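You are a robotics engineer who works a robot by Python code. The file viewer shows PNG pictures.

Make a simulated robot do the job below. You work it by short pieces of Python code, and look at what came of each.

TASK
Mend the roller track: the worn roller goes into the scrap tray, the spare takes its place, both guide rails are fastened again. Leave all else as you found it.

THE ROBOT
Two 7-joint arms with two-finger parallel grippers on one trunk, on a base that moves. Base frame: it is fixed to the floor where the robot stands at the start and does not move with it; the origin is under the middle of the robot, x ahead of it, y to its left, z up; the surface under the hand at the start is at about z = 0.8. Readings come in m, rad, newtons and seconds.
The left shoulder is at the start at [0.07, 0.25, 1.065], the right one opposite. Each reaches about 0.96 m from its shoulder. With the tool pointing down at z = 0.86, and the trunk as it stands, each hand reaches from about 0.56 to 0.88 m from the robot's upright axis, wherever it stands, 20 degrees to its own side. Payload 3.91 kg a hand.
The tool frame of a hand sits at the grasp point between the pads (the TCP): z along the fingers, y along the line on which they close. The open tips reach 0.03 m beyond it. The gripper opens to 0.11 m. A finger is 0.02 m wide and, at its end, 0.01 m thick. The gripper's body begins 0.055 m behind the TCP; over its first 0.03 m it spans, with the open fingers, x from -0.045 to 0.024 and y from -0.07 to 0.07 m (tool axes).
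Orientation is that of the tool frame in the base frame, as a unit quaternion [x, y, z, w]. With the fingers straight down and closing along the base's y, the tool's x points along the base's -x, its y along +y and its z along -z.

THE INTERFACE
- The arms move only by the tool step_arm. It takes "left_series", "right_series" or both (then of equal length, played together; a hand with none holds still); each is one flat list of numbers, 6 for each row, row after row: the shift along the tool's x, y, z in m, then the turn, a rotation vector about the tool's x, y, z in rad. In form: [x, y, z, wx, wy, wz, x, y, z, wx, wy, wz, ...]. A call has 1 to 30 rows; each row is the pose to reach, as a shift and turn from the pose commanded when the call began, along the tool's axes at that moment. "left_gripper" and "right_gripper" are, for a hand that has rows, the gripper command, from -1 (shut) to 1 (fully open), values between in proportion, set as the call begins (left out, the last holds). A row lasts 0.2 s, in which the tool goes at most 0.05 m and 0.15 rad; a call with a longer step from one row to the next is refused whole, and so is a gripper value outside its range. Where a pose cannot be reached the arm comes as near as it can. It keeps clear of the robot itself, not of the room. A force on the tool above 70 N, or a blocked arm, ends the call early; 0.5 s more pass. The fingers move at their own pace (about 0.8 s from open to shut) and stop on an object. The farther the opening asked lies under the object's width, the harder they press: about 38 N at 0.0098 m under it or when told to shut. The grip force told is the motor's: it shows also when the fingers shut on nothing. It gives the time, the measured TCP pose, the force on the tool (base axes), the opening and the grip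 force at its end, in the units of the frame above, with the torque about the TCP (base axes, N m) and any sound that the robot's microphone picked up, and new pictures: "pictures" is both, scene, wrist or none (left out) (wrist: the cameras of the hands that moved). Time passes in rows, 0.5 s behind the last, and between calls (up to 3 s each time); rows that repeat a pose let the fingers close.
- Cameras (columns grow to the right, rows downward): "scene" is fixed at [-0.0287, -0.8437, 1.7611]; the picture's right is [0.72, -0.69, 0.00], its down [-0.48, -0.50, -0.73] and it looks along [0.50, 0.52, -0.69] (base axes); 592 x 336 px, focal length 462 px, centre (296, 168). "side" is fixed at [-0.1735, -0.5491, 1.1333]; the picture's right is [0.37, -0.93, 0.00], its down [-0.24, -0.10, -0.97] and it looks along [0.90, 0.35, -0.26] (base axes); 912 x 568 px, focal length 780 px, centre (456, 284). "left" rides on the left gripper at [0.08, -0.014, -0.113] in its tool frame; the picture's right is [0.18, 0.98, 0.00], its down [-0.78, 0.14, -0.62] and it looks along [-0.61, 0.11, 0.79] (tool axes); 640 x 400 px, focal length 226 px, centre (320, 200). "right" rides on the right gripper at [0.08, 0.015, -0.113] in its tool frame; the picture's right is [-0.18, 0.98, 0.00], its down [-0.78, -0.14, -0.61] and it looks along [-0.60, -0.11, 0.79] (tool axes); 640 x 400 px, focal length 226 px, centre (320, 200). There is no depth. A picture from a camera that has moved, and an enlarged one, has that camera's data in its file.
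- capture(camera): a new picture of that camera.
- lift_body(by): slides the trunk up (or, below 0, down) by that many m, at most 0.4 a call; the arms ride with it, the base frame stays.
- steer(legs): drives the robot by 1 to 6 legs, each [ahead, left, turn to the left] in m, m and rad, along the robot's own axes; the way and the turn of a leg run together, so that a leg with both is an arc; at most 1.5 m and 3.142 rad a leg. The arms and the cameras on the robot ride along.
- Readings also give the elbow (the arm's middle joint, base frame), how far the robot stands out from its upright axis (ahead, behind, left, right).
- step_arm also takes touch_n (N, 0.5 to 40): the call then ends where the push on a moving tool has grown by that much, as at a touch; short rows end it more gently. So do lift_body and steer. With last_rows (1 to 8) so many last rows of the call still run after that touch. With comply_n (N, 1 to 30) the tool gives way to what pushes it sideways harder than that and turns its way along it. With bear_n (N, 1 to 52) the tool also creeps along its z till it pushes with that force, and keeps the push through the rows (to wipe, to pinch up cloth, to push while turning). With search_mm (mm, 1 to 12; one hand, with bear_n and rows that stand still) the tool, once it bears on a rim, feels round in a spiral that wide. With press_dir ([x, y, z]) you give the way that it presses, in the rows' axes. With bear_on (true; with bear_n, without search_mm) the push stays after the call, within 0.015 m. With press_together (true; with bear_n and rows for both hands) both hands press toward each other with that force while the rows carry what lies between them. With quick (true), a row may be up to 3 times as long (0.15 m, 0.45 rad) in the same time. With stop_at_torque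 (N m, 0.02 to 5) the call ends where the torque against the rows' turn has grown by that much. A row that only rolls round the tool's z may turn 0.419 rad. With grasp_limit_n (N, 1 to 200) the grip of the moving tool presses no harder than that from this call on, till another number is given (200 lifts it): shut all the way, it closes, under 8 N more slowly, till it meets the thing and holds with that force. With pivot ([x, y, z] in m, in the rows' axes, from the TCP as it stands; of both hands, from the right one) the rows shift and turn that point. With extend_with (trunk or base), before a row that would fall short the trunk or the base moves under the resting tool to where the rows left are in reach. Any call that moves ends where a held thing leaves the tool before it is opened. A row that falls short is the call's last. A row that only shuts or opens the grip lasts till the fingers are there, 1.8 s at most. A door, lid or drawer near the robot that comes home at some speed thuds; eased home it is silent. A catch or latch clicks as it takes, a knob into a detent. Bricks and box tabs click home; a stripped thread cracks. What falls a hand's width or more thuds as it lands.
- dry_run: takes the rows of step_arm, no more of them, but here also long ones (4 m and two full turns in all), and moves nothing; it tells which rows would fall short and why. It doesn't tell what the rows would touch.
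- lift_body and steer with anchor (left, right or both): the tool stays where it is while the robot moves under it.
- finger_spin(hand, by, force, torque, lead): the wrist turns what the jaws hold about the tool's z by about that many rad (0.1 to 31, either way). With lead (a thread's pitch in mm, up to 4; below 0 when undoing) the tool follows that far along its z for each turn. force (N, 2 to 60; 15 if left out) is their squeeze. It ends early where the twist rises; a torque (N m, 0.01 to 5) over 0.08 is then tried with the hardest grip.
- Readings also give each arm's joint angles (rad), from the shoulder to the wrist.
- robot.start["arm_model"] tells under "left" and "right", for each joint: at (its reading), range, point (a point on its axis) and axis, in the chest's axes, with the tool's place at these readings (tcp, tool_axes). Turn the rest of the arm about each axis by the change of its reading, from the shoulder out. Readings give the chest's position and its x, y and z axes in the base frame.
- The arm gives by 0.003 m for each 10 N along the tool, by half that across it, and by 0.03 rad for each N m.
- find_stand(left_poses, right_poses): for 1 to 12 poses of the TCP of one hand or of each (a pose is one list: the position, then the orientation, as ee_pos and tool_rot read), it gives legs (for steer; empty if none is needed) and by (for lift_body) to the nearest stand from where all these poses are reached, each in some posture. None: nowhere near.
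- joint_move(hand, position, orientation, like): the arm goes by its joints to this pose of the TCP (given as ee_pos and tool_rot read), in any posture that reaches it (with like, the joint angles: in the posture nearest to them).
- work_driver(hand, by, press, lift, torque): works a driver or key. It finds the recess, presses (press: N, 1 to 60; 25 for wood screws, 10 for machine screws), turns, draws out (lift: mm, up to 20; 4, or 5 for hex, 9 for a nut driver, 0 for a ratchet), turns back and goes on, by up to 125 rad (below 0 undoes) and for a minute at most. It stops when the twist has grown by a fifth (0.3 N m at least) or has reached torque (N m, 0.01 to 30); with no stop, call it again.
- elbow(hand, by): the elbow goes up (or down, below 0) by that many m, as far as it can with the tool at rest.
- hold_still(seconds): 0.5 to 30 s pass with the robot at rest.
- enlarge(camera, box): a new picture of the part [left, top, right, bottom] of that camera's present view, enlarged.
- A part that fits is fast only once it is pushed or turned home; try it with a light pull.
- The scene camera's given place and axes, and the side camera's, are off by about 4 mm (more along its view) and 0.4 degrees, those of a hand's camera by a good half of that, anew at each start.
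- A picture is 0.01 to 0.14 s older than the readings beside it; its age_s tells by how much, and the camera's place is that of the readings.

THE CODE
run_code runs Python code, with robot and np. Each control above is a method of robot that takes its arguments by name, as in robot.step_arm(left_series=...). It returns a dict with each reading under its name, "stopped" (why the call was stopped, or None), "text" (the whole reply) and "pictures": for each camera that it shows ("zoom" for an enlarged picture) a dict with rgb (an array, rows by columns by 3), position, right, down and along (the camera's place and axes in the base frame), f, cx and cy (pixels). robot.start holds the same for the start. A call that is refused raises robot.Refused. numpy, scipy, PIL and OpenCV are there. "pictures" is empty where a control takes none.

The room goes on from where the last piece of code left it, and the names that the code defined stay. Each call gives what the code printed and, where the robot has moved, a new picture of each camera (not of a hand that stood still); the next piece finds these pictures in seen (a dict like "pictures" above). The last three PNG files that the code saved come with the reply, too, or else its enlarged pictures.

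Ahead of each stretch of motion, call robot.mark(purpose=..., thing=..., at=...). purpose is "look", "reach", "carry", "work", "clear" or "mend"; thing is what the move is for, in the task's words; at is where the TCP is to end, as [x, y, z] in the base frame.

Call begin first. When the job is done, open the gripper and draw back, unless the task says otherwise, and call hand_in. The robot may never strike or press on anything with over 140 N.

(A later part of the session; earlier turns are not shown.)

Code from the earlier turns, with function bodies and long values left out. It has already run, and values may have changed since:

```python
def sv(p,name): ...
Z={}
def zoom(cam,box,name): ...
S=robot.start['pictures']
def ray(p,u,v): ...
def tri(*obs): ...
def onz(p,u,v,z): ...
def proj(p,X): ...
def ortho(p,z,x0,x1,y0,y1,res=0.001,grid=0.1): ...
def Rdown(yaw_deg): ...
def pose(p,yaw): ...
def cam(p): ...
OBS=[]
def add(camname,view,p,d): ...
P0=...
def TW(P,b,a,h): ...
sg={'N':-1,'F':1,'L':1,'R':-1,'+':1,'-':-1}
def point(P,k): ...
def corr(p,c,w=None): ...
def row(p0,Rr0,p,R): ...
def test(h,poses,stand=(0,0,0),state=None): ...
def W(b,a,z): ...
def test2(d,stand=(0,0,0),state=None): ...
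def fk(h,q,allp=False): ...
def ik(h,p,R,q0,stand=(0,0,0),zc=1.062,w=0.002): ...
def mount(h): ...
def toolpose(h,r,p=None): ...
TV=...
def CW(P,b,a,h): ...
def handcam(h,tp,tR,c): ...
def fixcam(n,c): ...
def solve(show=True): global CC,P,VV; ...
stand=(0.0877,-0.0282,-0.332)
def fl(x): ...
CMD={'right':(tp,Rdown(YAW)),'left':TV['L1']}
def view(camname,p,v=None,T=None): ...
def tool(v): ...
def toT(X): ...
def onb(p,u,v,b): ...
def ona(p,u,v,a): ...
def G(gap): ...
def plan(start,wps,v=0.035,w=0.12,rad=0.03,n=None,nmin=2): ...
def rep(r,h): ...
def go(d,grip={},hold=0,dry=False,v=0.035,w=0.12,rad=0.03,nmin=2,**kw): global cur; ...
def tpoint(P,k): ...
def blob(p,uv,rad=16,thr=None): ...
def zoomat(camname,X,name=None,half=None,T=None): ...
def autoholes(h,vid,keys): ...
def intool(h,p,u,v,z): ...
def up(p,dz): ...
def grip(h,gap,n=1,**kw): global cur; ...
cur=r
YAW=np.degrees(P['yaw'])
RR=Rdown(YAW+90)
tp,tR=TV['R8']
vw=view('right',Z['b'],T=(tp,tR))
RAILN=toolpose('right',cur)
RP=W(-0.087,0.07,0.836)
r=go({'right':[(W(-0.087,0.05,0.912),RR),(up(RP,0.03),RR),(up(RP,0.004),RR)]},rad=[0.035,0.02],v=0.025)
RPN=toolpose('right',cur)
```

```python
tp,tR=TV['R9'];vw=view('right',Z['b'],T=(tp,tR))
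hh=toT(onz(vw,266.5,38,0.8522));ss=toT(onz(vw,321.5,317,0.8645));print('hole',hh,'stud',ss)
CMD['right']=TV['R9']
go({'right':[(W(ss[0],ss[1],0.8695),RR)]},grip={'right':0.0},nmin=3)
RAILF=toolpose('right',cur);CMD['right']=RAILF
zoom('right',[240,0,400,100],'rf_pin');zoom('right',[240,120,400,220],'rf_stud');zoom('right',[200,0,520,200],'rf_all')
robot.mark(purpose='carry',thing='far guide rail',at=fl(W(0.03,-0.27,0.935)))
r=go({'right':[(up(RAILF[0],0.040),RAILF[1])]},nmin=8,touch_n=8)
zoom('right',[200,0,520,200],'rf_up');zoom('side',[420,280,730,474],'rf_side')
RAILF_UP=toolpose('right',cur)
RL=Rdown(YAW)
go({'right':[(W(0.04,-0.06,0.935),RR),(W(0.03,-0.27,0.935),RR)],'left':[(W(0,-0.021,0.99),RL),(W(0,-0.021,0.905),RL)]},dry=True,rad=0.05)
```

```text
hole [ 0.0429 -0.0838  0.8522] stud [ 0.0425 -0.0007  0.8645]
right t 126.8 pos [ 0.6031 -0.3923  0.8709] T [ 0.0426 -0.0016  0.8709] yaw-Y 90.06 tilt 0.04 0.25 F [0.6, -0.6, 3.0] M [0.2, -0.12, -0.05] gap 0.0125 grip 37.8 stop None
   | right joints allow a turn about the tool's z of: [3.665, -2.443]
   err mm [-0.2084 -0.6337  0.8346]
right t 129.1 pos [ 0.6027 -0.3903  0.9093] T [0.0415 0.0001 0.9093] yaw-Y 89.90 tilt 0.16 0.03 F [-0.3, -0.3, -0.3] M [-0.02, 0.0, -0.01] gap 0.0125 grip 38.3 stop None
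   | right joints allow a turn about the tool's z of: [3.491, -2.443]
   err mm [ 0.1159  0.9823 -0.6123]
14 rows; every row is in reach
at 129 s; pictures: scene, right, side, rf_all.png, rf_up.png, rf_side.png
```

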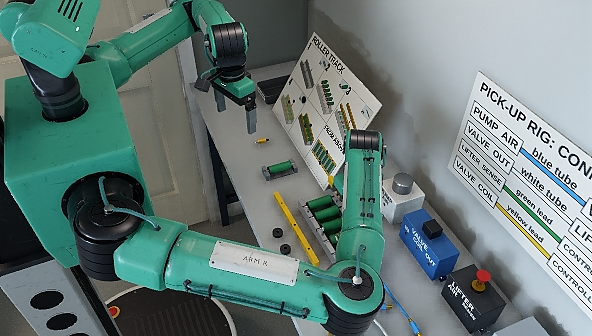

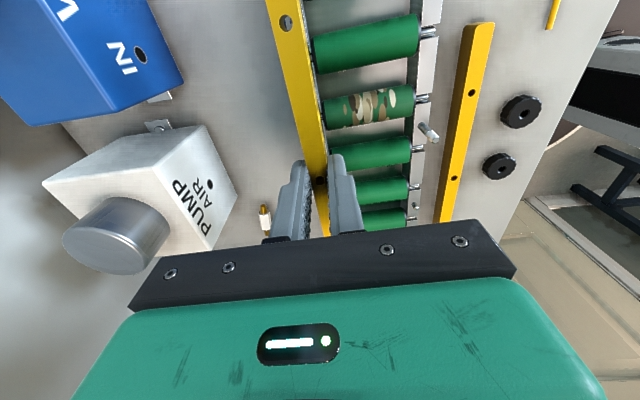

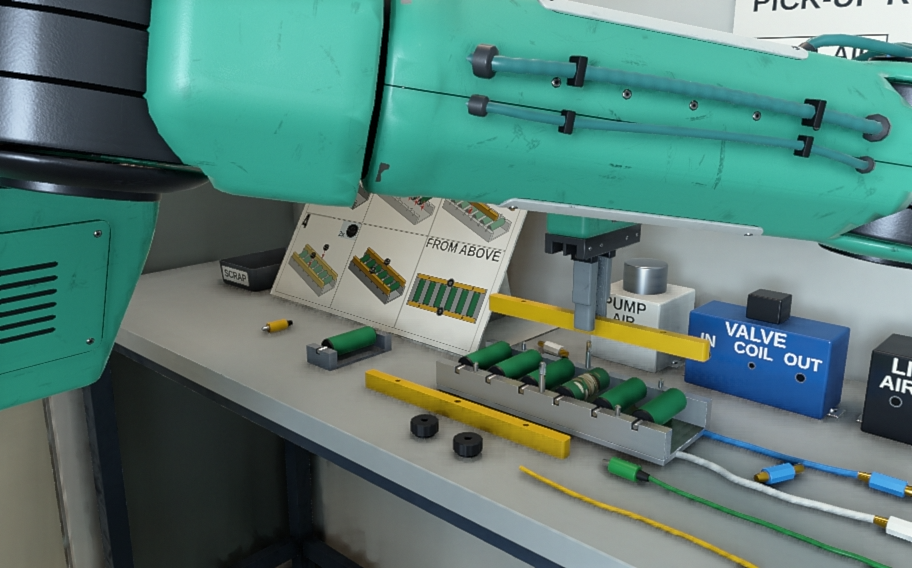

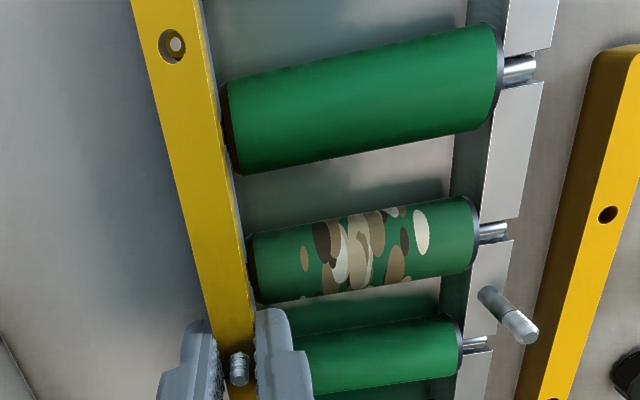

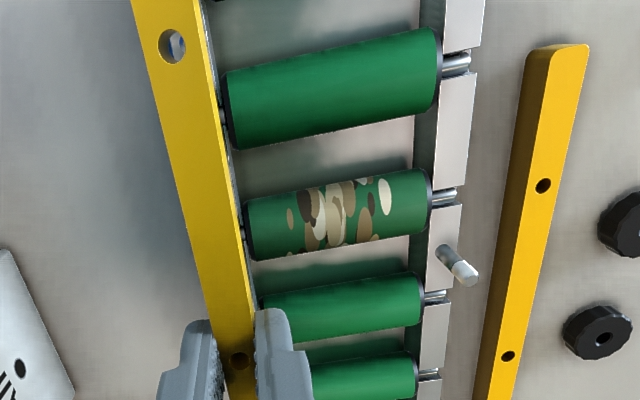

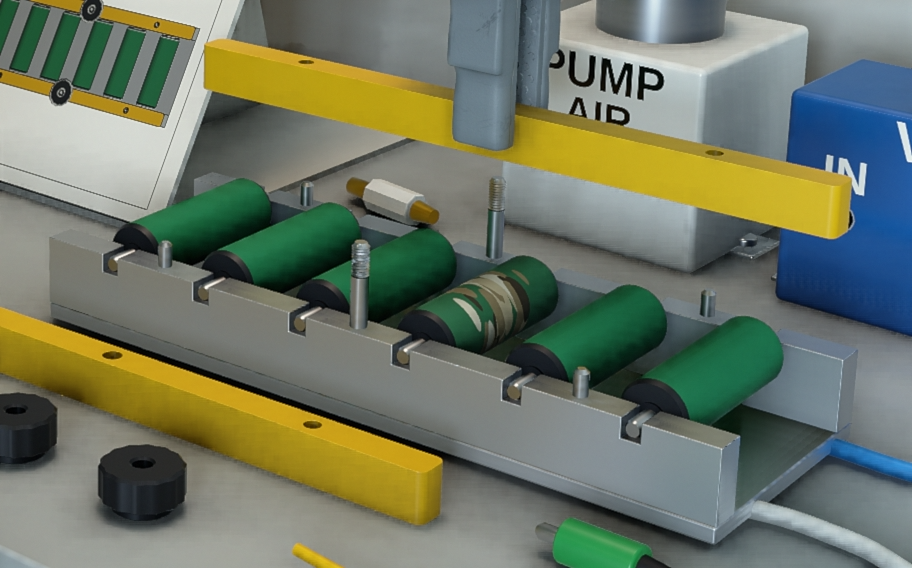

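```python
TV['L2']=toolpose('left',cur)
zoom('left',[120,130,312,260],'lg1');zoom('left',[330,160,522,285],'lg2')
robot.mark(purpose='reach',thing='worn roller',at=fl(W(0,-0.021,0.852)))
CMD['left']=TV['L2']
go({'right':[(W(0.04,-0.06,0.935),RR),(W(0.03,-0.27,0.935),RR)],'left':[(W(0,-0.021,0.99),RL),(W(-0.0003,-0.021,0.895),RL)]},grip={'left':0.031},rad=0.05,v=0.03)
TV['L3']=toolpose('left',cur)
zoom('left',[190,60,450,222],'l4')
```

```text
right t 133.5 pos [ 0.5023 -0.6381  0.9371] T [ 0.0286 -0.2669  0.9371] yaw-Y 89.58 tilt 0.18 -0.54 F [-0.2, -0.3, -0.4] M [0.02, 0.03, 0.03] gap 0.0125 grip 38.0 stop None
   | left joints allow a turn about the tool's z of: [1.222, -4.887]
   | right joints allow a turn about the tool's z of: [4.014, -1.92]
   err mm [-0.0939  3.1213  2.333 ]
left t 133.5 pos [ 0.5552 -0.3952  0.8981] T [-0.0017 -0.0202  0.8981] yaw-Y -0.06 tilt -0.23 -0.04 F [-0.9, -1.1, -0.1] M [0.02, -0.03, 0.06] gap 0.0306 grip 0.0 stop None
   | left joints allow a turn about the tool's z of: [1.222, -4.887]
   | right joints allow a turn about the tool's z of: [4.014, -1.92]
   err mm [-1.0605  2.3782  2.5066]
at 134 s; pictures: scene, right, left, side, lg1.png, lg2.png, l4.png
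```

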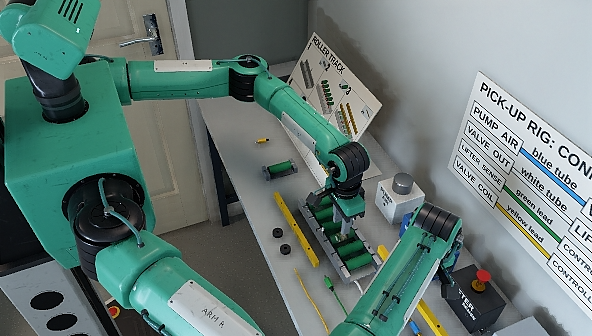

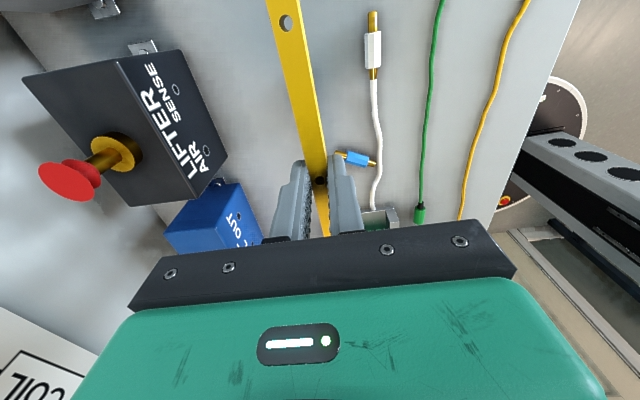

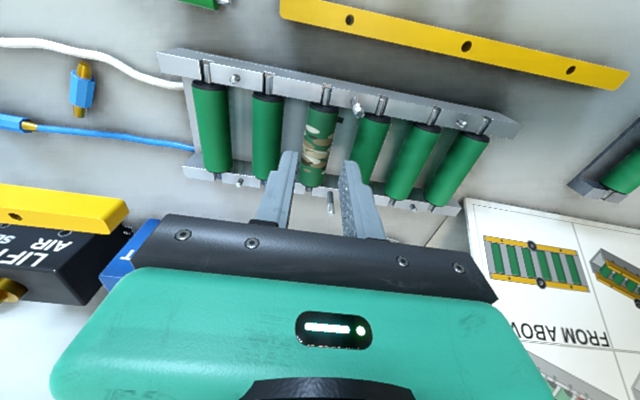

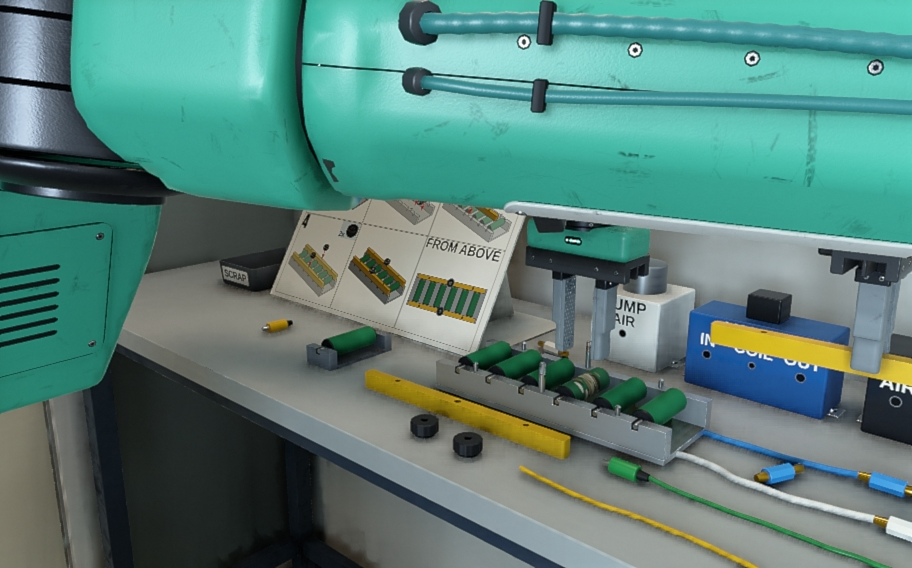

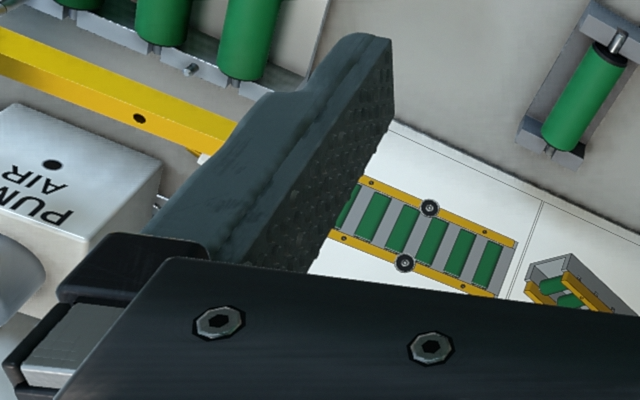

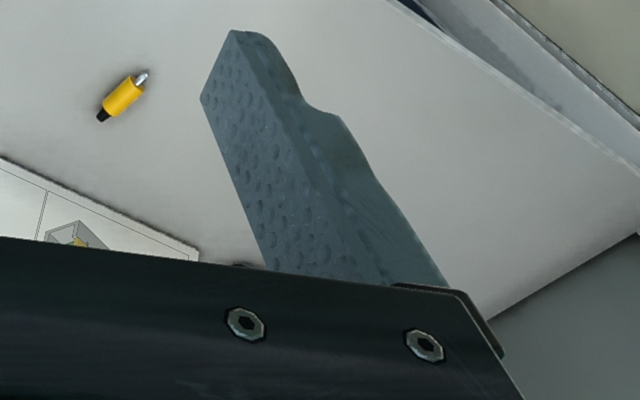

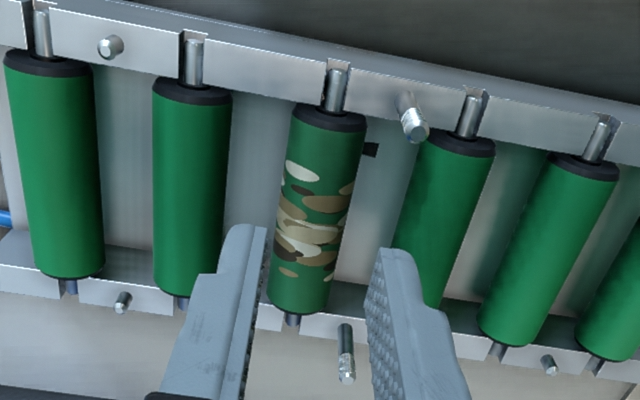

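```python
zoom('left',[215,65,385,225],'l5')
zoom('left',[340,95,500,225],'l6')
zoom('side',[510,320,680,426],'s4')
print(cur['text'])
```

```text
clock: 133.5
left_ee_pos: [0.5552, -0.3952, 0.8981]
left_tool_rot: [0.168, 0.986, 0.0, 0.002]
left_contact_force: [-0.9, -1.1, -0.1]
left_ft_torque: [0.02, -0.03, 0.06]
left_finger_gap: 0.0306
left_grasp_force: 0.0
left_joint angles: [1.477, -0.154, -1.609, 1.211, -1.658, 1.513, -1.775]
left_elbow: [0.5787, -0.0223, 1.1114]
right_ee_pos: [0.5023, -0.6381, 0.9371]
right_tool_rot: [-0.576, 0.818, -0.003, -0.004]
right_contact_force: [-0.2, -0.3, -0.4]
right_ft_torque: [0.02, 0.03, 0.03]
right_finger_gap: 0.0125
right_grasp_force: 38.0
right_joint angles: [1.398, 1.134, -1.391, 1.665, 1.489, -1.602, -1.037]
right_elbow: [0.1295, -0.6867, 1.1234]
left joints allow a turn about the tool's z of: [1.222, -4.887]
right joints allow a turn about the tool's z of: [4.014, -1.92]
trunk travel left (down, up): [-0.585, 0.355]
robot x, y, heading: [0.0876, -0.0281, -0.331]
stands out: [0.646, 0.29, 0.315, 0.681]
chest position: [0.0924, -0.0346, 1.1482]
chest axes: [[0.945, -0.327, -0.004], [0.327, 0.945, 0.0022], [0.0031, -0.0034, 1.0]]
at 134 s; pictures: l5.png, l6.png, s4.png
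```

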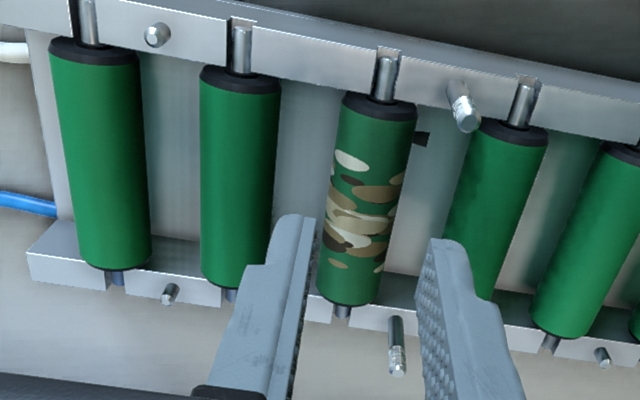

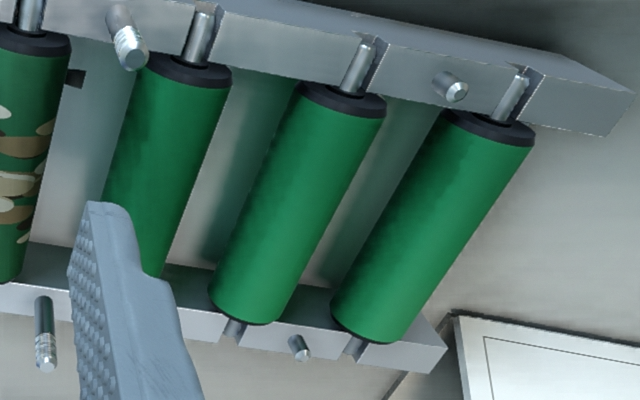

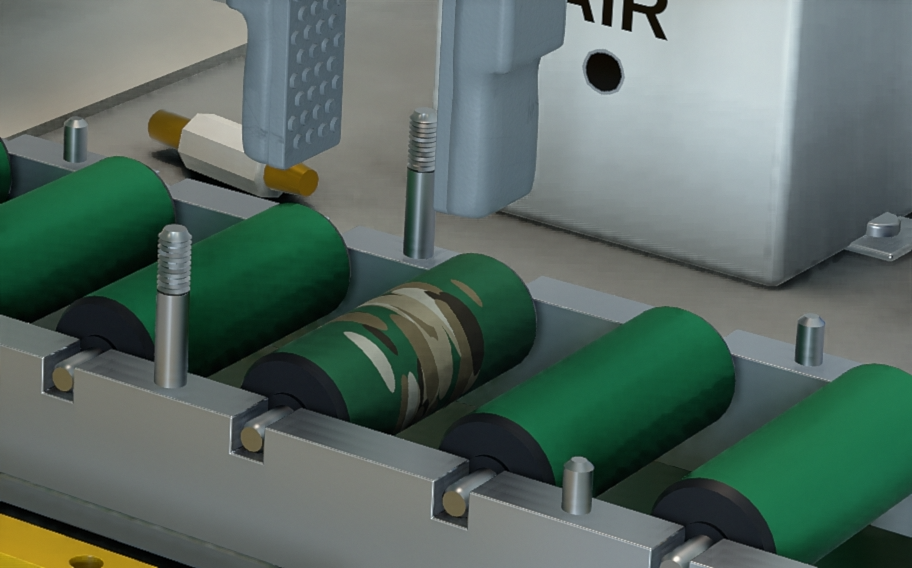

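```python
point0=point if 'point0' not in globals() else point0
def P2(P):
    Q=dict(P);Q['x']+=P['dx'];Q['y']+=P['dy'];Q['yaw']+=P['dyaw'];return Q
def point(P,k):
    if k.endswith("'"): return point(P2(P),k[:-1])
    if k[0]=='q': return TW(P,sg[k[1]]*P['B'],sg[k[2]]*P['P'],P['Hq'])
    if k[0]=='u': return TW(P,sg[k[1]]*P['B'],0,P['Hu'])
    if k[0]=='v': return TW(P,-P['W'],(2.5-int(k[1]))*P['pitch']+sg[k[2]]*P['s'],P['Hw'])
    return point0(P,k)
P0.update(dx=0,dy=0,dyaw=0,Hq=0.04,Hu=0.0617)
def ep(d): return {k+"'":v for k,v in d.items()}
add('left','L2',Z['lg1'],{'tA-':(218,323),'tB-':(431,348),'f+-':(391,39),'f--':(394,116)})
add('left','L2',Z['lg2'],{'tA+':(424,345),'tB+':(245,324),'f++':(231,30),'f-+':(200,97)})
add('left','L3',Z['l5'],ep({'qNR':(154,37),'uN':(467,124),'qFR':(167,301),'uF':(398,373),'qFL':(606,364),'v4-':(231,16),'v4+':(257,21),'v3-':(378,46),'v3+':(402,51),'v2-':(518,74),'v2+':(541,79),'wFRi':(27,252),'wFRo':(31,280)}))
add('left','L3',Z['l6'],ep({'qNL':(458,93),'wNLo':(635,95),'wNLi':(604,137),'wFLi':(447,348),'wFLo':(429,373)}))
add('side',None,Z['s4'],ep({'uN':(175,228),'uF':(423,110.5),'qNR':(579,460),'qFR':(812,316),'qFL':(76,119),'s2-':(43,391),'s2-':(74,401),'s3+':(230,452),'s3-':(264,462),'s4+':(431,517),'s4-':(468,529)}))
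add('side','L3',Z['s4'],{'f++@0.0306':(285,169),'f-+@0.0306':(340,146),'f+-@0.0306':(434,209)})
solve()
Q=P2(P);tp,tR=tool('L3')
WORN=TW(Q,0,-0.5*P['pitch'],P['Hs']+0.003);print(WORN,tR.inv().apply(WORN-tp)*1000,toT(tp),(tR*Rdown(np.degrees(Q['yaw'])).inv()).as_rotvec())
```

```text
{'x': '0.5632±0.0003', 'y': '-0.3769±0.0002', 'z': '0.8030±0.0008', 'yaw': '-0.3363±0.0010', 'B': '0.0429±0.0001', 'P': '0.0840±0.0001', 'Hr': '0.0494±0.0004', 'Hn': '0.0641±0.0004', 'W': '0.0489±0.0001', 'Wi': '0.0373±0.0001', 'L': '0.1348±0.0002', 'Hw': '0.0312±0.0004', 'Hb': '0.0052±0.0004', 'Hs': '0.0244±0.0004', 'pitch': '0.0420±0.0001', 's': '0.0036±0.0000', 'cx': '0.6192±0.0005', 'cy': '-0.0937±0.0004', 'cyaw': '-0.3653±0.0026', 'cW': '0.0488±0.0001', 'cWi': '0.0376±0.0002', 'cL': '0.0218±0.0001', 'cH': '0.0215±0.0002', 'cz': '0.8006±0.0008', 'tx': '0.0233±0.0003', 'tz': '-0.0648±0.0007', 'tA': '0.0460±0.0001', 'tB': '0.0252±0.0001', 'fx': '0.0096±0.0001', 'fy': '0.0559±0.0001', 'fz': '0.0297±0.0007', 'dx': '-0.0001±0.0002', 'dy': '0.0003±0.0001', 'dyaw': '0.0013±0.0012', 'Hq': '0.0403±0.0004', 'Hu': '0.0615±0.0004'}
{'side': array([-0.0021, -0.0034,  0.0008,  0.0002, -0.0013, -0.0023]), 'scene': array([-0.0007, -0.0011,  0.0039, -0.003 , -0.0018, -0.0043]), 'left': array([ 0.0008, -0.0011, -0.0004, -0.0007,  0.    , -0.0036]), 'right': array([ 0.0007, -0.0021,  0.0033,  0.0023, -0.0021, -0.0025])}
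{'L0': array([ 0.0002,  0.0001,  0.0006, -0.0016, -0.0003, -0.    ]), 'L1': array([ 0.0003, -0.0002, -0.0001,  0.0002,  0.0002,  0.001 ]), 'L2': array([ 0., -0.,  0., -0.,  0.,  0.]), 'L3': array([ 0.0005,  0.0003, -0.    , -0.0001,  0.0011,  0.0012]), 'R0': array([ 0.0002, -0.0007, -0.0003, -0.0005, -0.0009, -0.0012]), 'R1': array([-0.0003,  0.0003, -0.0001, -0.0007, -0.0005,  0.0002]), 'R2': array([-0.0001,  0.0004,  0.0001,  0.0008, -0.    ,  0.0003]), 'R3': array([-0.0001, -0.0002, -0.0001, -0.0002,  0.0004,  0.0002]), 'R4': array([-0.0007,  0.0002,  0.0002, -0.0003,  0.0002,  0.0001]), 'R6': array([-0.0001, -0.0005, -0.0004,  0.0002,  0.0002, -0.0002])}
rms 0.8469105461682676
left L1 nN [0.5047 2.1572]
left L3 uN' [ 3.138  -3.2415]
left L3 v4-' [-3.8713  2.6809]
left L3 v4+' [-3.6837  2.9988]
left L3 v3-' [-0.3609  3.2447]
left L3 v3+' [0.3318 3.259 ]
left L3 v2-' [1.6564 4.0839]
left L3 v2+' [1.9786 3.8198]
side None uF' [ 2.069  -0.3535]
side L3 f-+@0.0306 [ 0.343  -2.3088]
[ 0.5562 -0.3964  0.8304] [-1.0999 -2.398  67.1012] [-0.0016 -0.0184  0.8975] [-0.0005 -0.004  -0.0007]
at 134 s; pictures: none, as the robot has not moved
```

```python
OBS[:]=[(c,v,p,('s'+k[1:] if k[0]=='v' else k),u,w) for c,v,p,k,u,w in OBS]
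solve()
Q=P2(P);tp,tR=tool('L3')
WORN=TW(Q,0,-0.5*P['pitch'],P['Hs']+0.003);print(WORN,tR.inv().apply(WORN-tp)*1000,toT(tp),(tR*Rdown(np.degrees(Q['yaw'])).inv()).as_rotvec())
RL=Rdown(np.degrees(Q['yaw']))
CMD['left']=(tp,tR)
go({'left':[(up(WORN,0.05),RL),(up(WORN,0.0225),RL)]},v=0.012,rad=0.01,touch_n=5)
TV['L4']=toolpose('left',cur)
zoom('left',[220,80,420,230],'b');zoom('side',[510,320,680,426],'a')
```

```text
{'x': '0.5633±0.0003', 'y': '-0.3768±0.0002', 'z': '0.8029±0.0008', 'yaw': '-0.3365±0.0010', 'B': '0.0429±0.0001', 'P': '0.0840±0.0001', 'Hr': '0.0494±0.0004', 'Hn': '0.0642±0.0004', 'W': '0.0488±0.0001', 'Wi': '0.0372±0.0001', 'L': '0.1348±0.0002', 'Hw': '0.0313±0.0004', 'Hb': '0.0052±0.0004', 'Hs': '0.0244±0.0004', 'pitch': '0.0420±0.0001', 's': '0.0036±0.0000', 'cx': '0.6194±0.0005', 'cy': '-0.0936±0.0004', 'cyaw': '-0.3650±0.0026', 'cW': '0.0488±0.0001', 'cWi': '0.0376±0.0002', 'cL': '0.0218±0.0001', 'cH': '0.0215±0.0002', 'cz': '0.8006±0.0008', 'tx': '0.0234±0.0003', 'tz': '-0.0648±0.0007', 'tA': '0.0460±0.0001', 'tB': '0.0252±0.0001', 'fx': '0.0096±0.0001', 'fy': '0.0559±0.0001', 'fz': '0.0297±0.0007', 'dx': '0.0001±0.0002', 'dy': '0.0003±0.0001', 'dyaw': '0.0016±0.0012', 'Hq': '0.0402±0.0004', 'Hu': '0.0614±0.0004'}
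{'side': array([-0.0017, -0.0033,  0.0011,  0.0003, -0.0018, -0.0022]), 'scene': array([-0.0007, -0.0011,  0.004 , -0.0028, -0.0017, -0.0041]), 'left': array([ 0.0008, -0.0013, -0.0004, -0.0019,  0.0001, -0.0034]), 'right': array([ 0.0007, -0.0022,  0.0033,  0.0015, -0.0018, -0.0023])}
{'L0': array([ 0.0002,  0.0002,  0.0006, -0.0019, -0.0001,  0.0001]), 'L1': array([ 0.0003, -0.0002, -0.    ,  0.0001,  0.0003,  0.001 ]), 'L2': array([-0.,  0.,  0.,  0.,  0., -0.]), 'L3': array([ 0.0003,  0.0003, -0.0002,  0.0004, -0.0002,  0.0008]), 'R0': array([ 0.0003, -0.0009, -0.0003, -0.0003, -0.0006, -0.0011]), 'R1': array([-0.0003,  0.0002, -0.0001, -0.0007, -0.0004,  0.0003]), 'R2': array([-0.0001,  0.0004,  0.    ,  0.0009,  0.    ,  0.0003]), 'R3': array([-0.    , -0.0002, -0.    , -0.0003,  0.0001,  0.0001]), 'R4': array([-0.0006,  0.0003,  0.0003, -0.0003,  0.0002,  0.0001]), 'R6': array([-0.0001, -0.0004, -0.0003,  0.0002,  0.0002, -0.0003])}
rms 0.6586094880988501
left L1 nN [0.3854 2.0897]
left L3 uN' [ 3.4772 -1.52  ]
left L3 s2-' [-2.9093 -0.0775]
left L3 s2+' [-3.2677 -0.4861]
[ 0.5564 -0.3963  0.8303] [-1.4517 -2.2006 67.0328] [-0.0018 -0.0186  0.8974] [-0.0001 -0.0053 -0.0011]
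left t 135.7 pos [ 0.5565 -0.397   0.8524] T [ 0.0003 -0.0213  0.8524] yaw-Y -0.06 tilt 0.23 0.04 F [-0.6, -0.5, 1.0] M [-0.01, -0.01, 0.0] gap 0.0306 grip 0.1 stop None
   | left joints allow a turn about the tool's z of: [1.047, -4.887]
   err mm [ 0.9613 -0.9152 -0.6301]
at 136 s; pictures: scene, left, side, b.png, a.png
```

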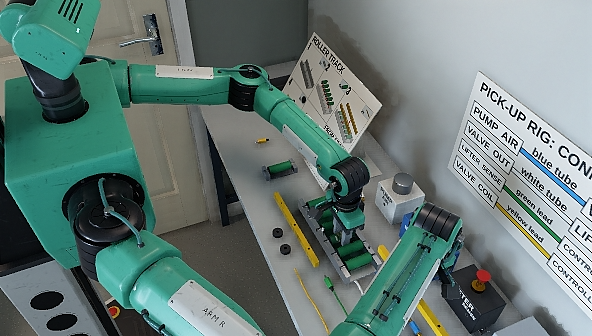

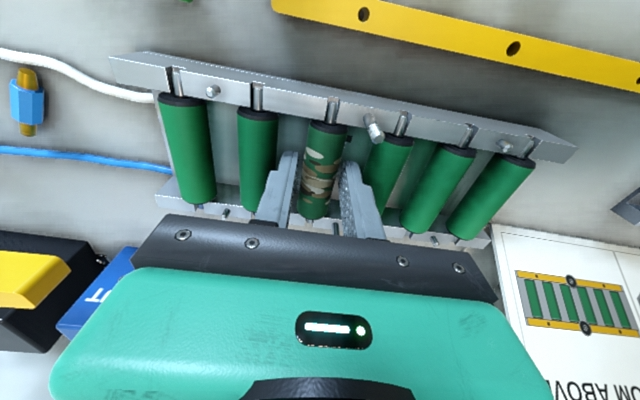

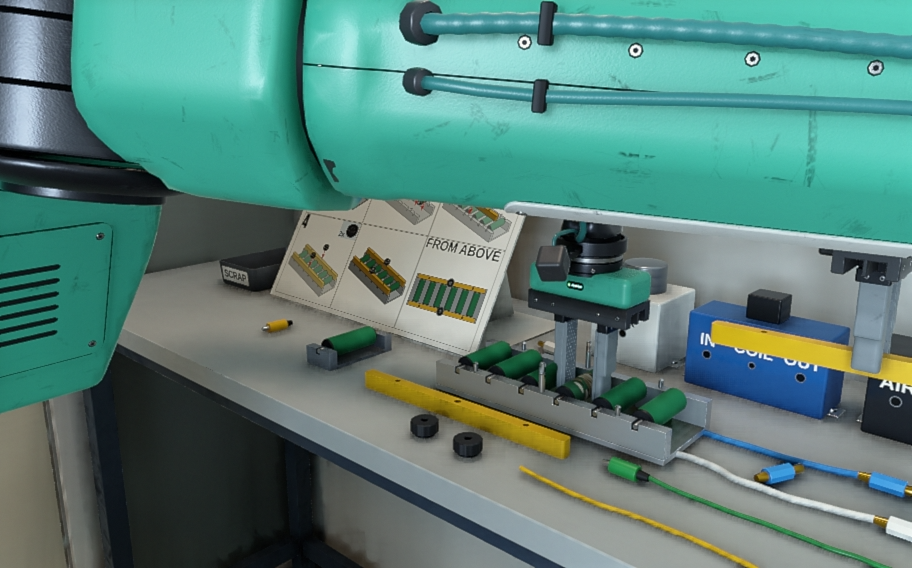

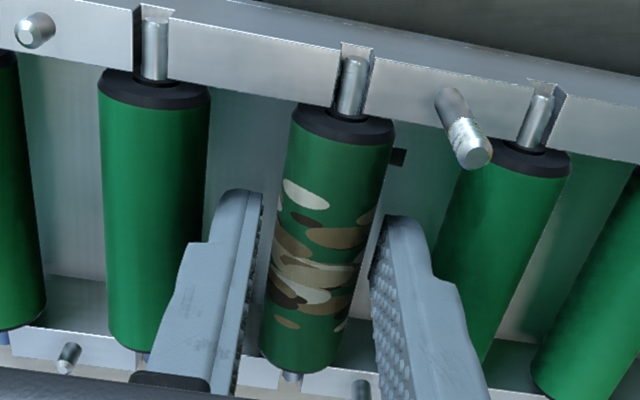

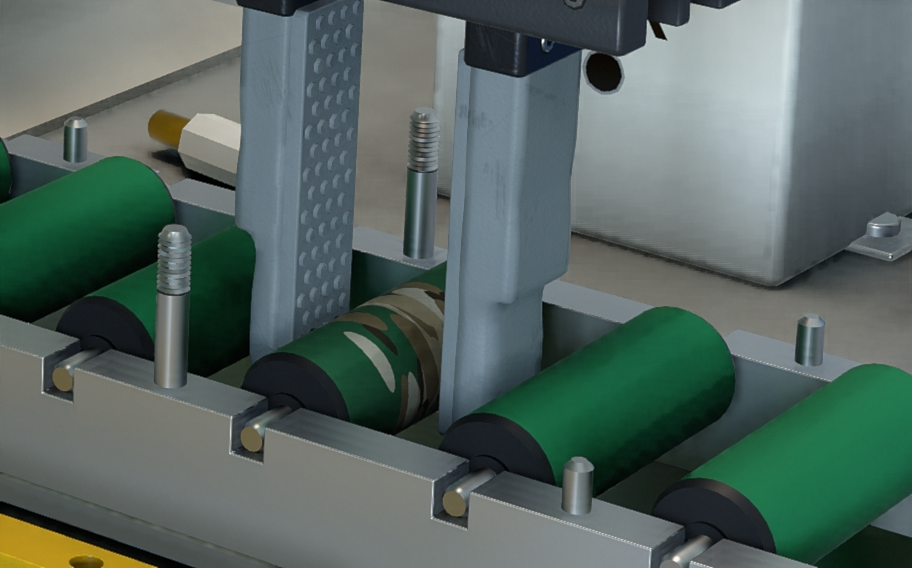

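```python
grip('left',0.0)
WG=toolpose('left',cur)
zoom('left',[220,80,420,230],'wg');zoom('side',[510,320,680,426],'wg_side')
zoom('side',[200,190,400,315],'tr_side');zoom('scene',[235,20,395,125],'tr_scene')
```

```text
left t 136.3 pos [ 0.5563 -0.3968  0.8526] T [ 0.     -0.0212  0.8526] yaw-Y -0.17 tilt 0.23 0.04 F [0.3, -1.3, 0.3] M [-0.04, -0.03, 0.03] gap 0.0226 grip 38.2 stop None
   | left joints allow a turn about the tool's z of: [1.047, -4.887]
at 136 s; pictures: scene, left, side, wg_side.png, tr_side.png, tr_scene.png
```

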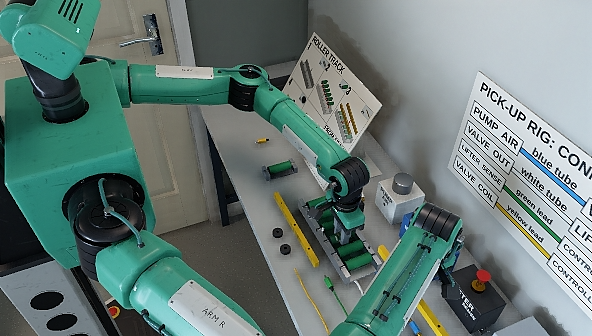

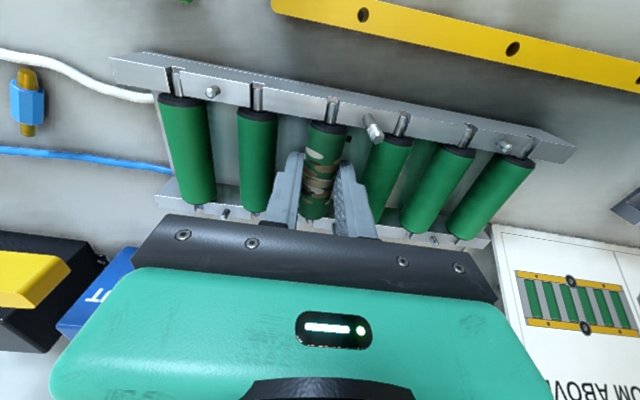

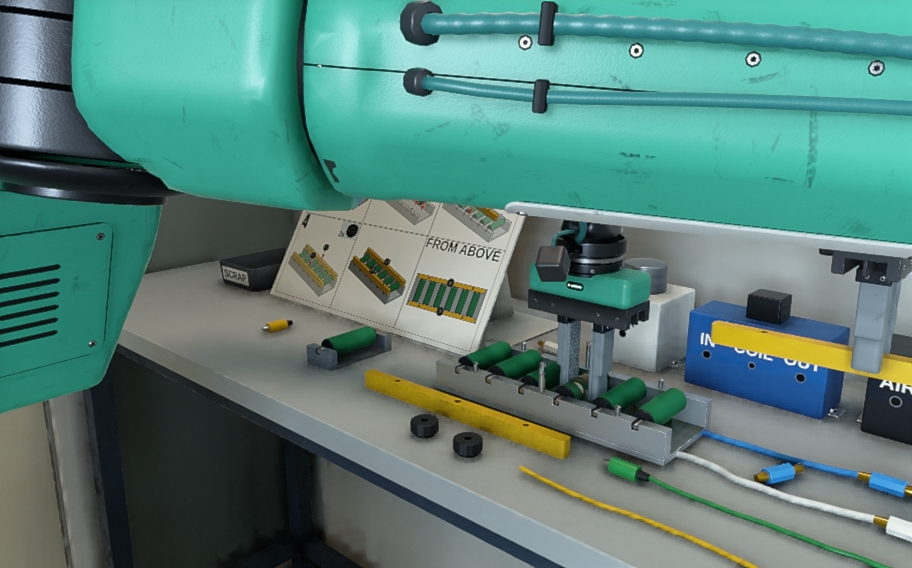

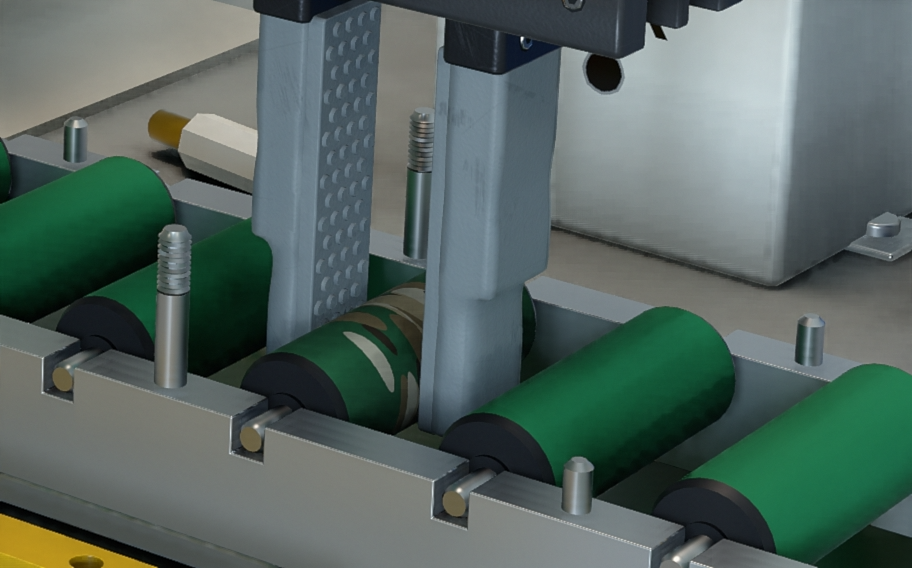

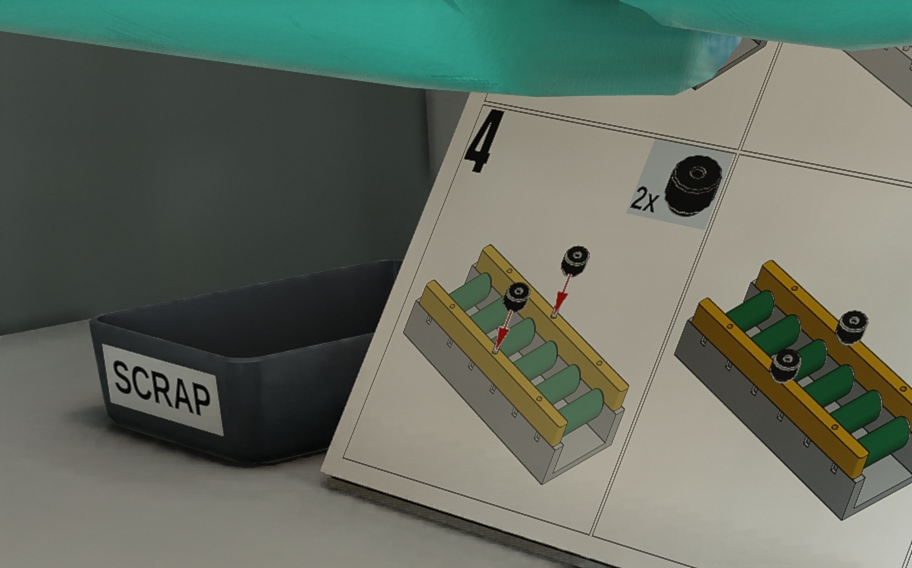

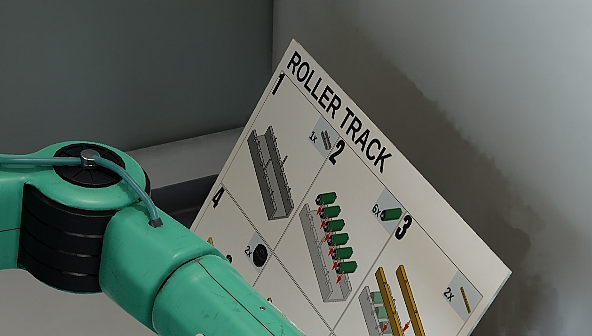

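```python
vs=view('side',Z['tr_side']);vc=view('scene',Z['tray_s']);vS=view('scene',S['scene']);vD=view('side',S['side'])
for n,(a,b) in {'tray FR top':((248,361),(193,233)),'tray FL top':((92,320),(142,153)),'card BL':((321,472),(225,305)),'card mid L':((484,103),(335,127))}.items():
    x,e=tri((vs,*a),(vc,*b));print(n,x,toT(x),e)
print('tray back L',toT(onz(vs,392,260,0.836)))
x,e=tri((vS,314,32),(vD,338,119));print('card TL',x,toT(x),e)
x,e=tri((vS,382,105),(vD,555,133));print('card TR',x,toT(x),e)
print('card BR',toT(onz(vD,477,353,0.803)))
print('table left end',toT(onz(vc,110,82,0.8)),toT(onz(vc,370,28,0.8)))
print('door bottom',onz(vS,160,232,0),toT(onz(vS,160,232,0)),toT(onz(vS,205,221,0)))
TR=W(0.125,0.675,0.85)
q,e,m,el=ik('left',TR,Rdown(YAW+5),np.array(cur['left_joint angles']),stand,zc=1.147);print(q,e,m,toT(el))
for b,a in [(-0.05,0.45),(-0.03,0.62),(0.03,0.68)]:
    q,e,m,el=ik('left',W(b,a,0.91),Rdown(YAW+5),np.array(cur['left_joint angles']),stand,zc=1.147);print(q,e,m,toT(el))
```

```text
tray FR top [0.8095 0.1816 0.8409] [0.048  0.6084 0.8409] [0.0009 0.0009]
tray FL top [0.8458 0.2744 0.8387] [0.0516 0.708  0.8387] [0.0002 0.0002]
card BL [0.8062 0.1512 0.8049] [0.0549 0.5786 0.8049] [0. 0.]
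card mid L [0.8643 0.1149 0.925 ] [0.1218 0.5635 0.925 ] [0.0013 0.0013]
tray back L [0.193  0.7184 0.836 ]
card TL [0.9453 0.0986 1.0648] [0.2036 0.5749 1.0648] [0.0013 0.0013]
card TR [ 0.7947 -0.2964  1.0646] [0.1919 0.1523 1.0646] [0.0002 0.0002]
card BR [0.0652 0.1713 0.803 ]
table left end [0.082  0.8563 0.8   ] [0.2759 0.8481 0.8   ]
door bottom [0.4629 0.6202 0.    ] [-0.4239  0.9079  0.    ] [-0.2071  0.8856  0.    ]
[ 1.4328  0.908  -1.6365  1.104  -1.5698  1.38   -2.8596] 0.0007322743495589172 0.1423552439939928 [-0.2405  0.7284  1.1101]
[ 1.6011  1.0027 -1.7421  2.0113 -1.6166  1.4352 -2.0486] 5.224751504807249e-05 0.5019392843436958 [-0.2681  0.7519  1.1509]
[ 1.5531  1.258  -1.6752  1.8141 -1.6054  1.4579 -2.5004] 0.00019859660756372502 0.5016169619114024 [-0.3582  0.7993  1.1423]
[ 1.5588  1.1768 -1.6792  1.5213 -1.5702  1.4547 -2.7139] 0.00041119005067239946 0.2881186870382826 [-0.3282  0.7867  1.1428]
at 136 s; pictures: none, as the robot has not moved
```

```python
print('handle plate',ona(vS,153,38,0.90),'lever',ona(vS,120,45,0.85),ona(vS,148,40,0.85))
print('frame edge',ona(vS,188,20,0.87),ona(vS,217,220,0.87))
RT=Rdown(YAW+2)
TR=W(0.122,0.663,0.84)
wps=[(up(WG[0],0.085),RL),(W(0.0,0.15,0.96),RL),(W(0.055,0.56,0.99),RT),(W(0.085,0.665,0.99),RT),(up(TR,0.11),RT),(up(TR,0.06),RT)]
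CMD['left']=WG
pl=plan(CMD['left'],wps,v=0.04,rad=[0.035,0.08,0.05,0.04,0.03]);print(len(pl))
q=np.array(cur['left_joint angles'])
for p,R in pl[::2]:
    q,e,m,el=ik('left',p,R,q,stand,zc=1.147);t=toT(p);print(t.round(3),'elbow',toT(el).round(3),'card gap %.3f'%(0.057+0.555*(t[2]-0.025-0.805)-t[0]-0.048))
go({'left':wps},v=0.04,rad=[0.035,0.08,0.05,0.04,0.03],dry=True)
```

```text
handle plate [-0.2512  0.9     0.9845] lever [-0.3638  0.85    1.0082] [-0.2735  0.85    1.0063]
frame edge [-0.1273  0.87    1.0389] [-0.1508  0.87   -0.003 ]
24
[ 0.001 -0.021  0.868] elbow [-0.111  0.333  1.106] card gap 0.029
[ 0.001 -0.002  0.938] elbow [-0.104  0.356  1.169] card gap 0.068
[0.    0.074 0.95 ] elbow [-0.101  0.43   1.197] card gap 0.075
[0.003 0.15  0.959] elbow [-0.111  0.502  1.21 ] card gap 0.078
[0.01  0.226 0.966] elbow [-0.131  0.57   1.212] card gap 0.074
[0.02  0.302 0.971] elbow [-0.16   0.628  1.21 ] card gap 0.067
[0.031 0.378 0.977] elbow [-0.194  0.678  1.205] card gap 0.060
[0.041 0.454 0.982] elbow [-0.229  0.715  1.2  ] card gap 0.053
[0.051 0.53  0.988] elbow [-0.259  0.742  1.194] card gap 0.045
[0.068 0.605 0.99 ] elbow [-0.277  0.756  1.188] card gap 0.030
[0.102 0.664 0.972] elbow [-0.264  0.748  1.173] card gap -0.014
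[0.122 0.663 0.91 ] elbow [-0.245  0.734  1.14 ] card gap -0.069
24 rows; every row is in reach
at 136 s; pictures: scene, side
```

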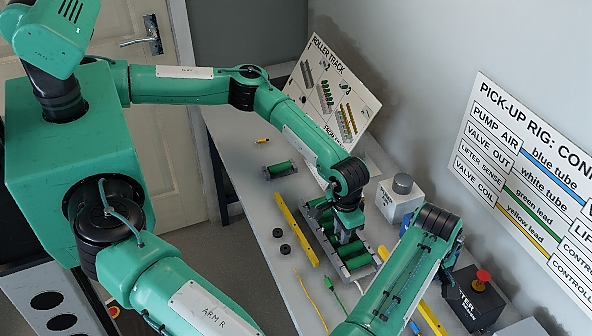

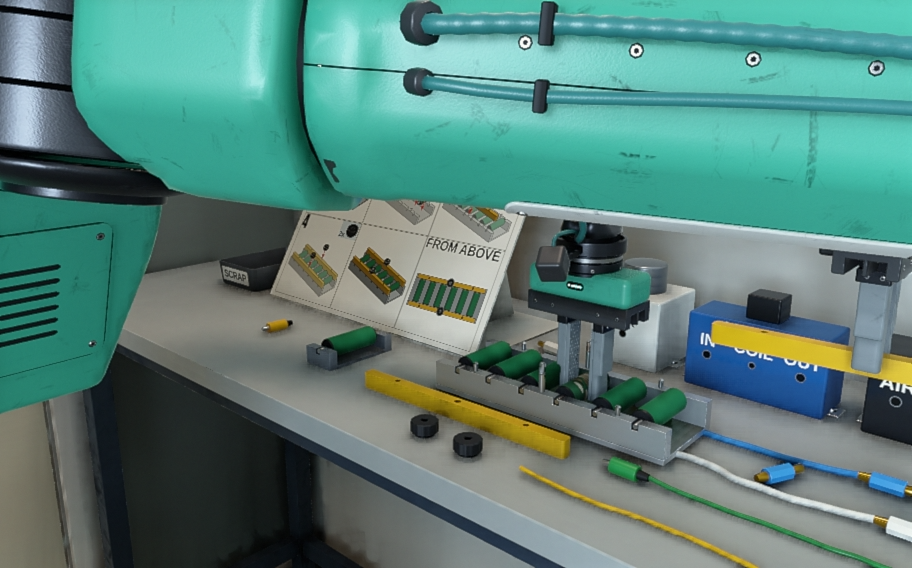

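```python
robot.mark(purpose='carry',thing='worn roller',at=fl(TR))
go({'left':wps},v=0.036,rad=[0.035,0.08,0.05,0.04,0.03])
print(cur['left_elbow'],toT(cur['left_elbow']),cur['left_joint angles'])
zoom('side',[200,190,400,315],'a');zoom('scene',[215,20,375,125],'b')
```

```text
left t 142.5 pos [0.8948 0.2103 0.8976] T [0.1191 0.6636 0.8976] yaw-Y 2.37 tilt -0.19 -0.26 F [-0.1, 0.5, -0.3] M [0.0, -0.04, 0.02] gap 0.0225 grip 38.2 stop None
   | left joints allow a turn about the tool's z of: [0.0, -5.76]
   err mm [-1.7014  1.2122 -2.4845]
[0.5708, 0.4007, 1.1214] [-0.2496  0.7364  1.1214] [1.447, 0.949, -1.525, 1.201, -1.618, 1.487, -2.852]
at 143 s; pictures: scene, left, side, a.png, b.png
```

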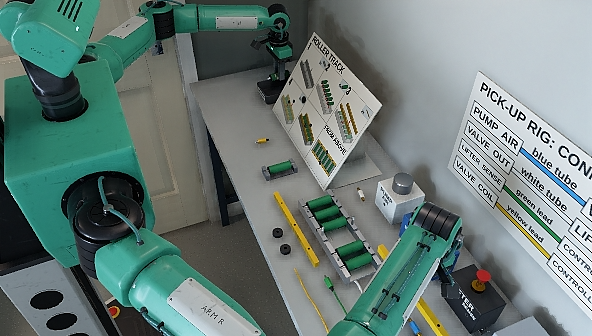

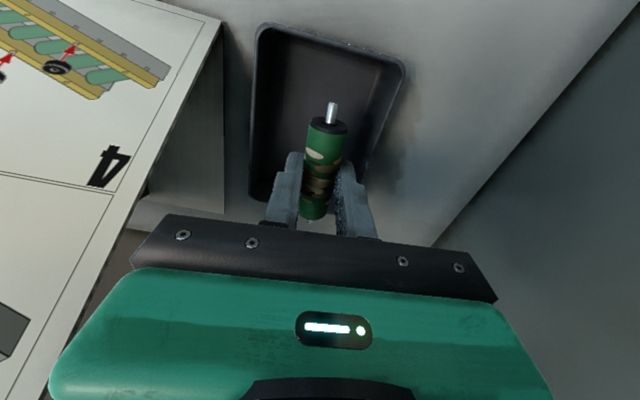

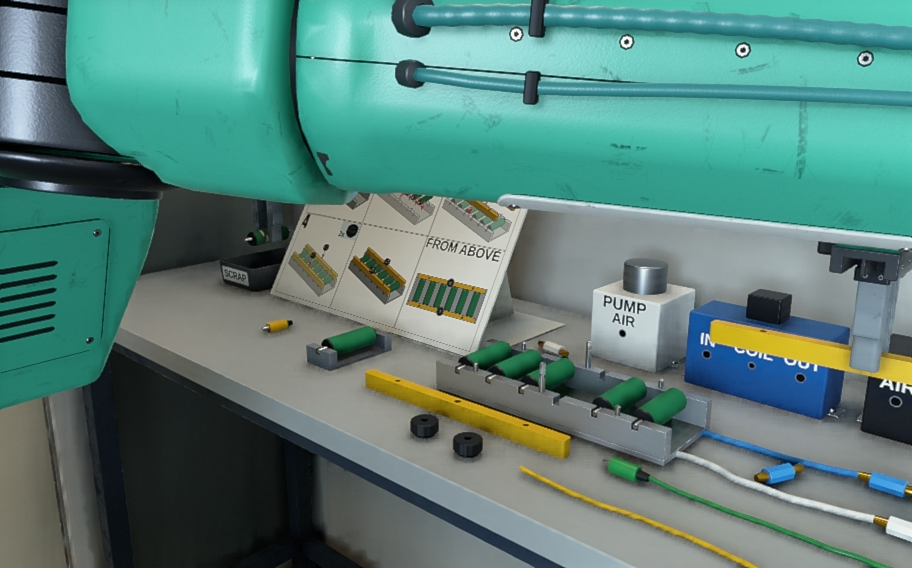

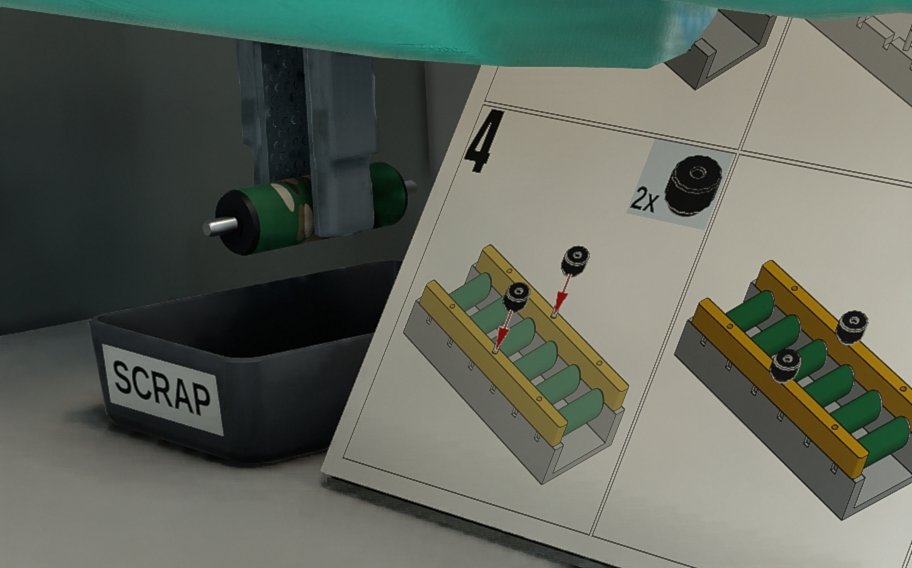

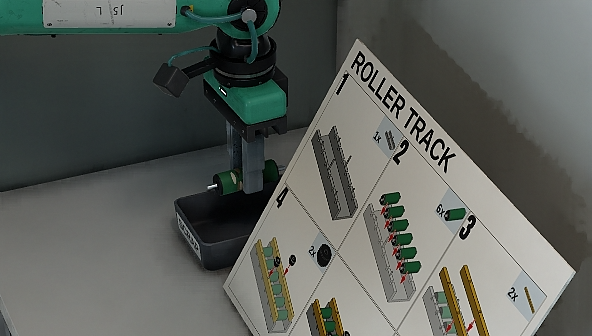

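```python
T=toolpose('left',cur);vw=view('left',seen['left'],T=T)
for uv in [(258,24),(405,64),(250,198),(218,24)]: print(toT(onz(vw,*uv,0.84)))
CMD['left']=T
TR=W(0.121,0.662,0.837)
go({'left':[(up(TR,0.008),RT)]},v=0.025)
go({'left':[(up(TR,-0.004),RT)]},nmin=5,touch_n=3)
```

```text
[0.0484 0.61   0.84  ]
[0.0479 0.7042 0.84  ]
[0.1824 0.6099 0.84  ]
[0.0536 0.5868 0.84  ]
left t 143.6 pos [0.8947 0.2084 0.8449] T [0.1196 0.6618 0.8449] yaw-Y 1.92 tilt 0.13 -0.10 F [0.4, 0.0, -0.4] M [0.02, -0.01, 0.0] gap 0.0225 grip 38.3 stop None
   | left joints allow a turn about the tool's z of: [0.0, -5.76]
   err mm [-1.3559 -0.1731 -0.4253]
left t 145.0 pos [0.8946 0.2072 0.8392] T [0.1199 0.6607 0.8392] yaw-Y 1.92 tilt 0.15 -0.21 F [0.7, 0.0, 0.1] M [-0.01, 0.04, 0.01] gap 0.0225 grip 38.4 stop stopped in row 5 (left hand): the force on the tool changed by as much as was asked; the commanded pose now lies on the row's line, as far along as the tool got
   | left joints allow a turn about the tool's z of: [0.0, -5.76]
   | stopped in row 5 (left hand): the force on the tool changed by as much as was asked; the commanded pose now lies on the row's line, as far along as the tool got
   err mm [-1.4737 -1.0503  6.5046]
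at 145 s; pictures: scene, left, side
```

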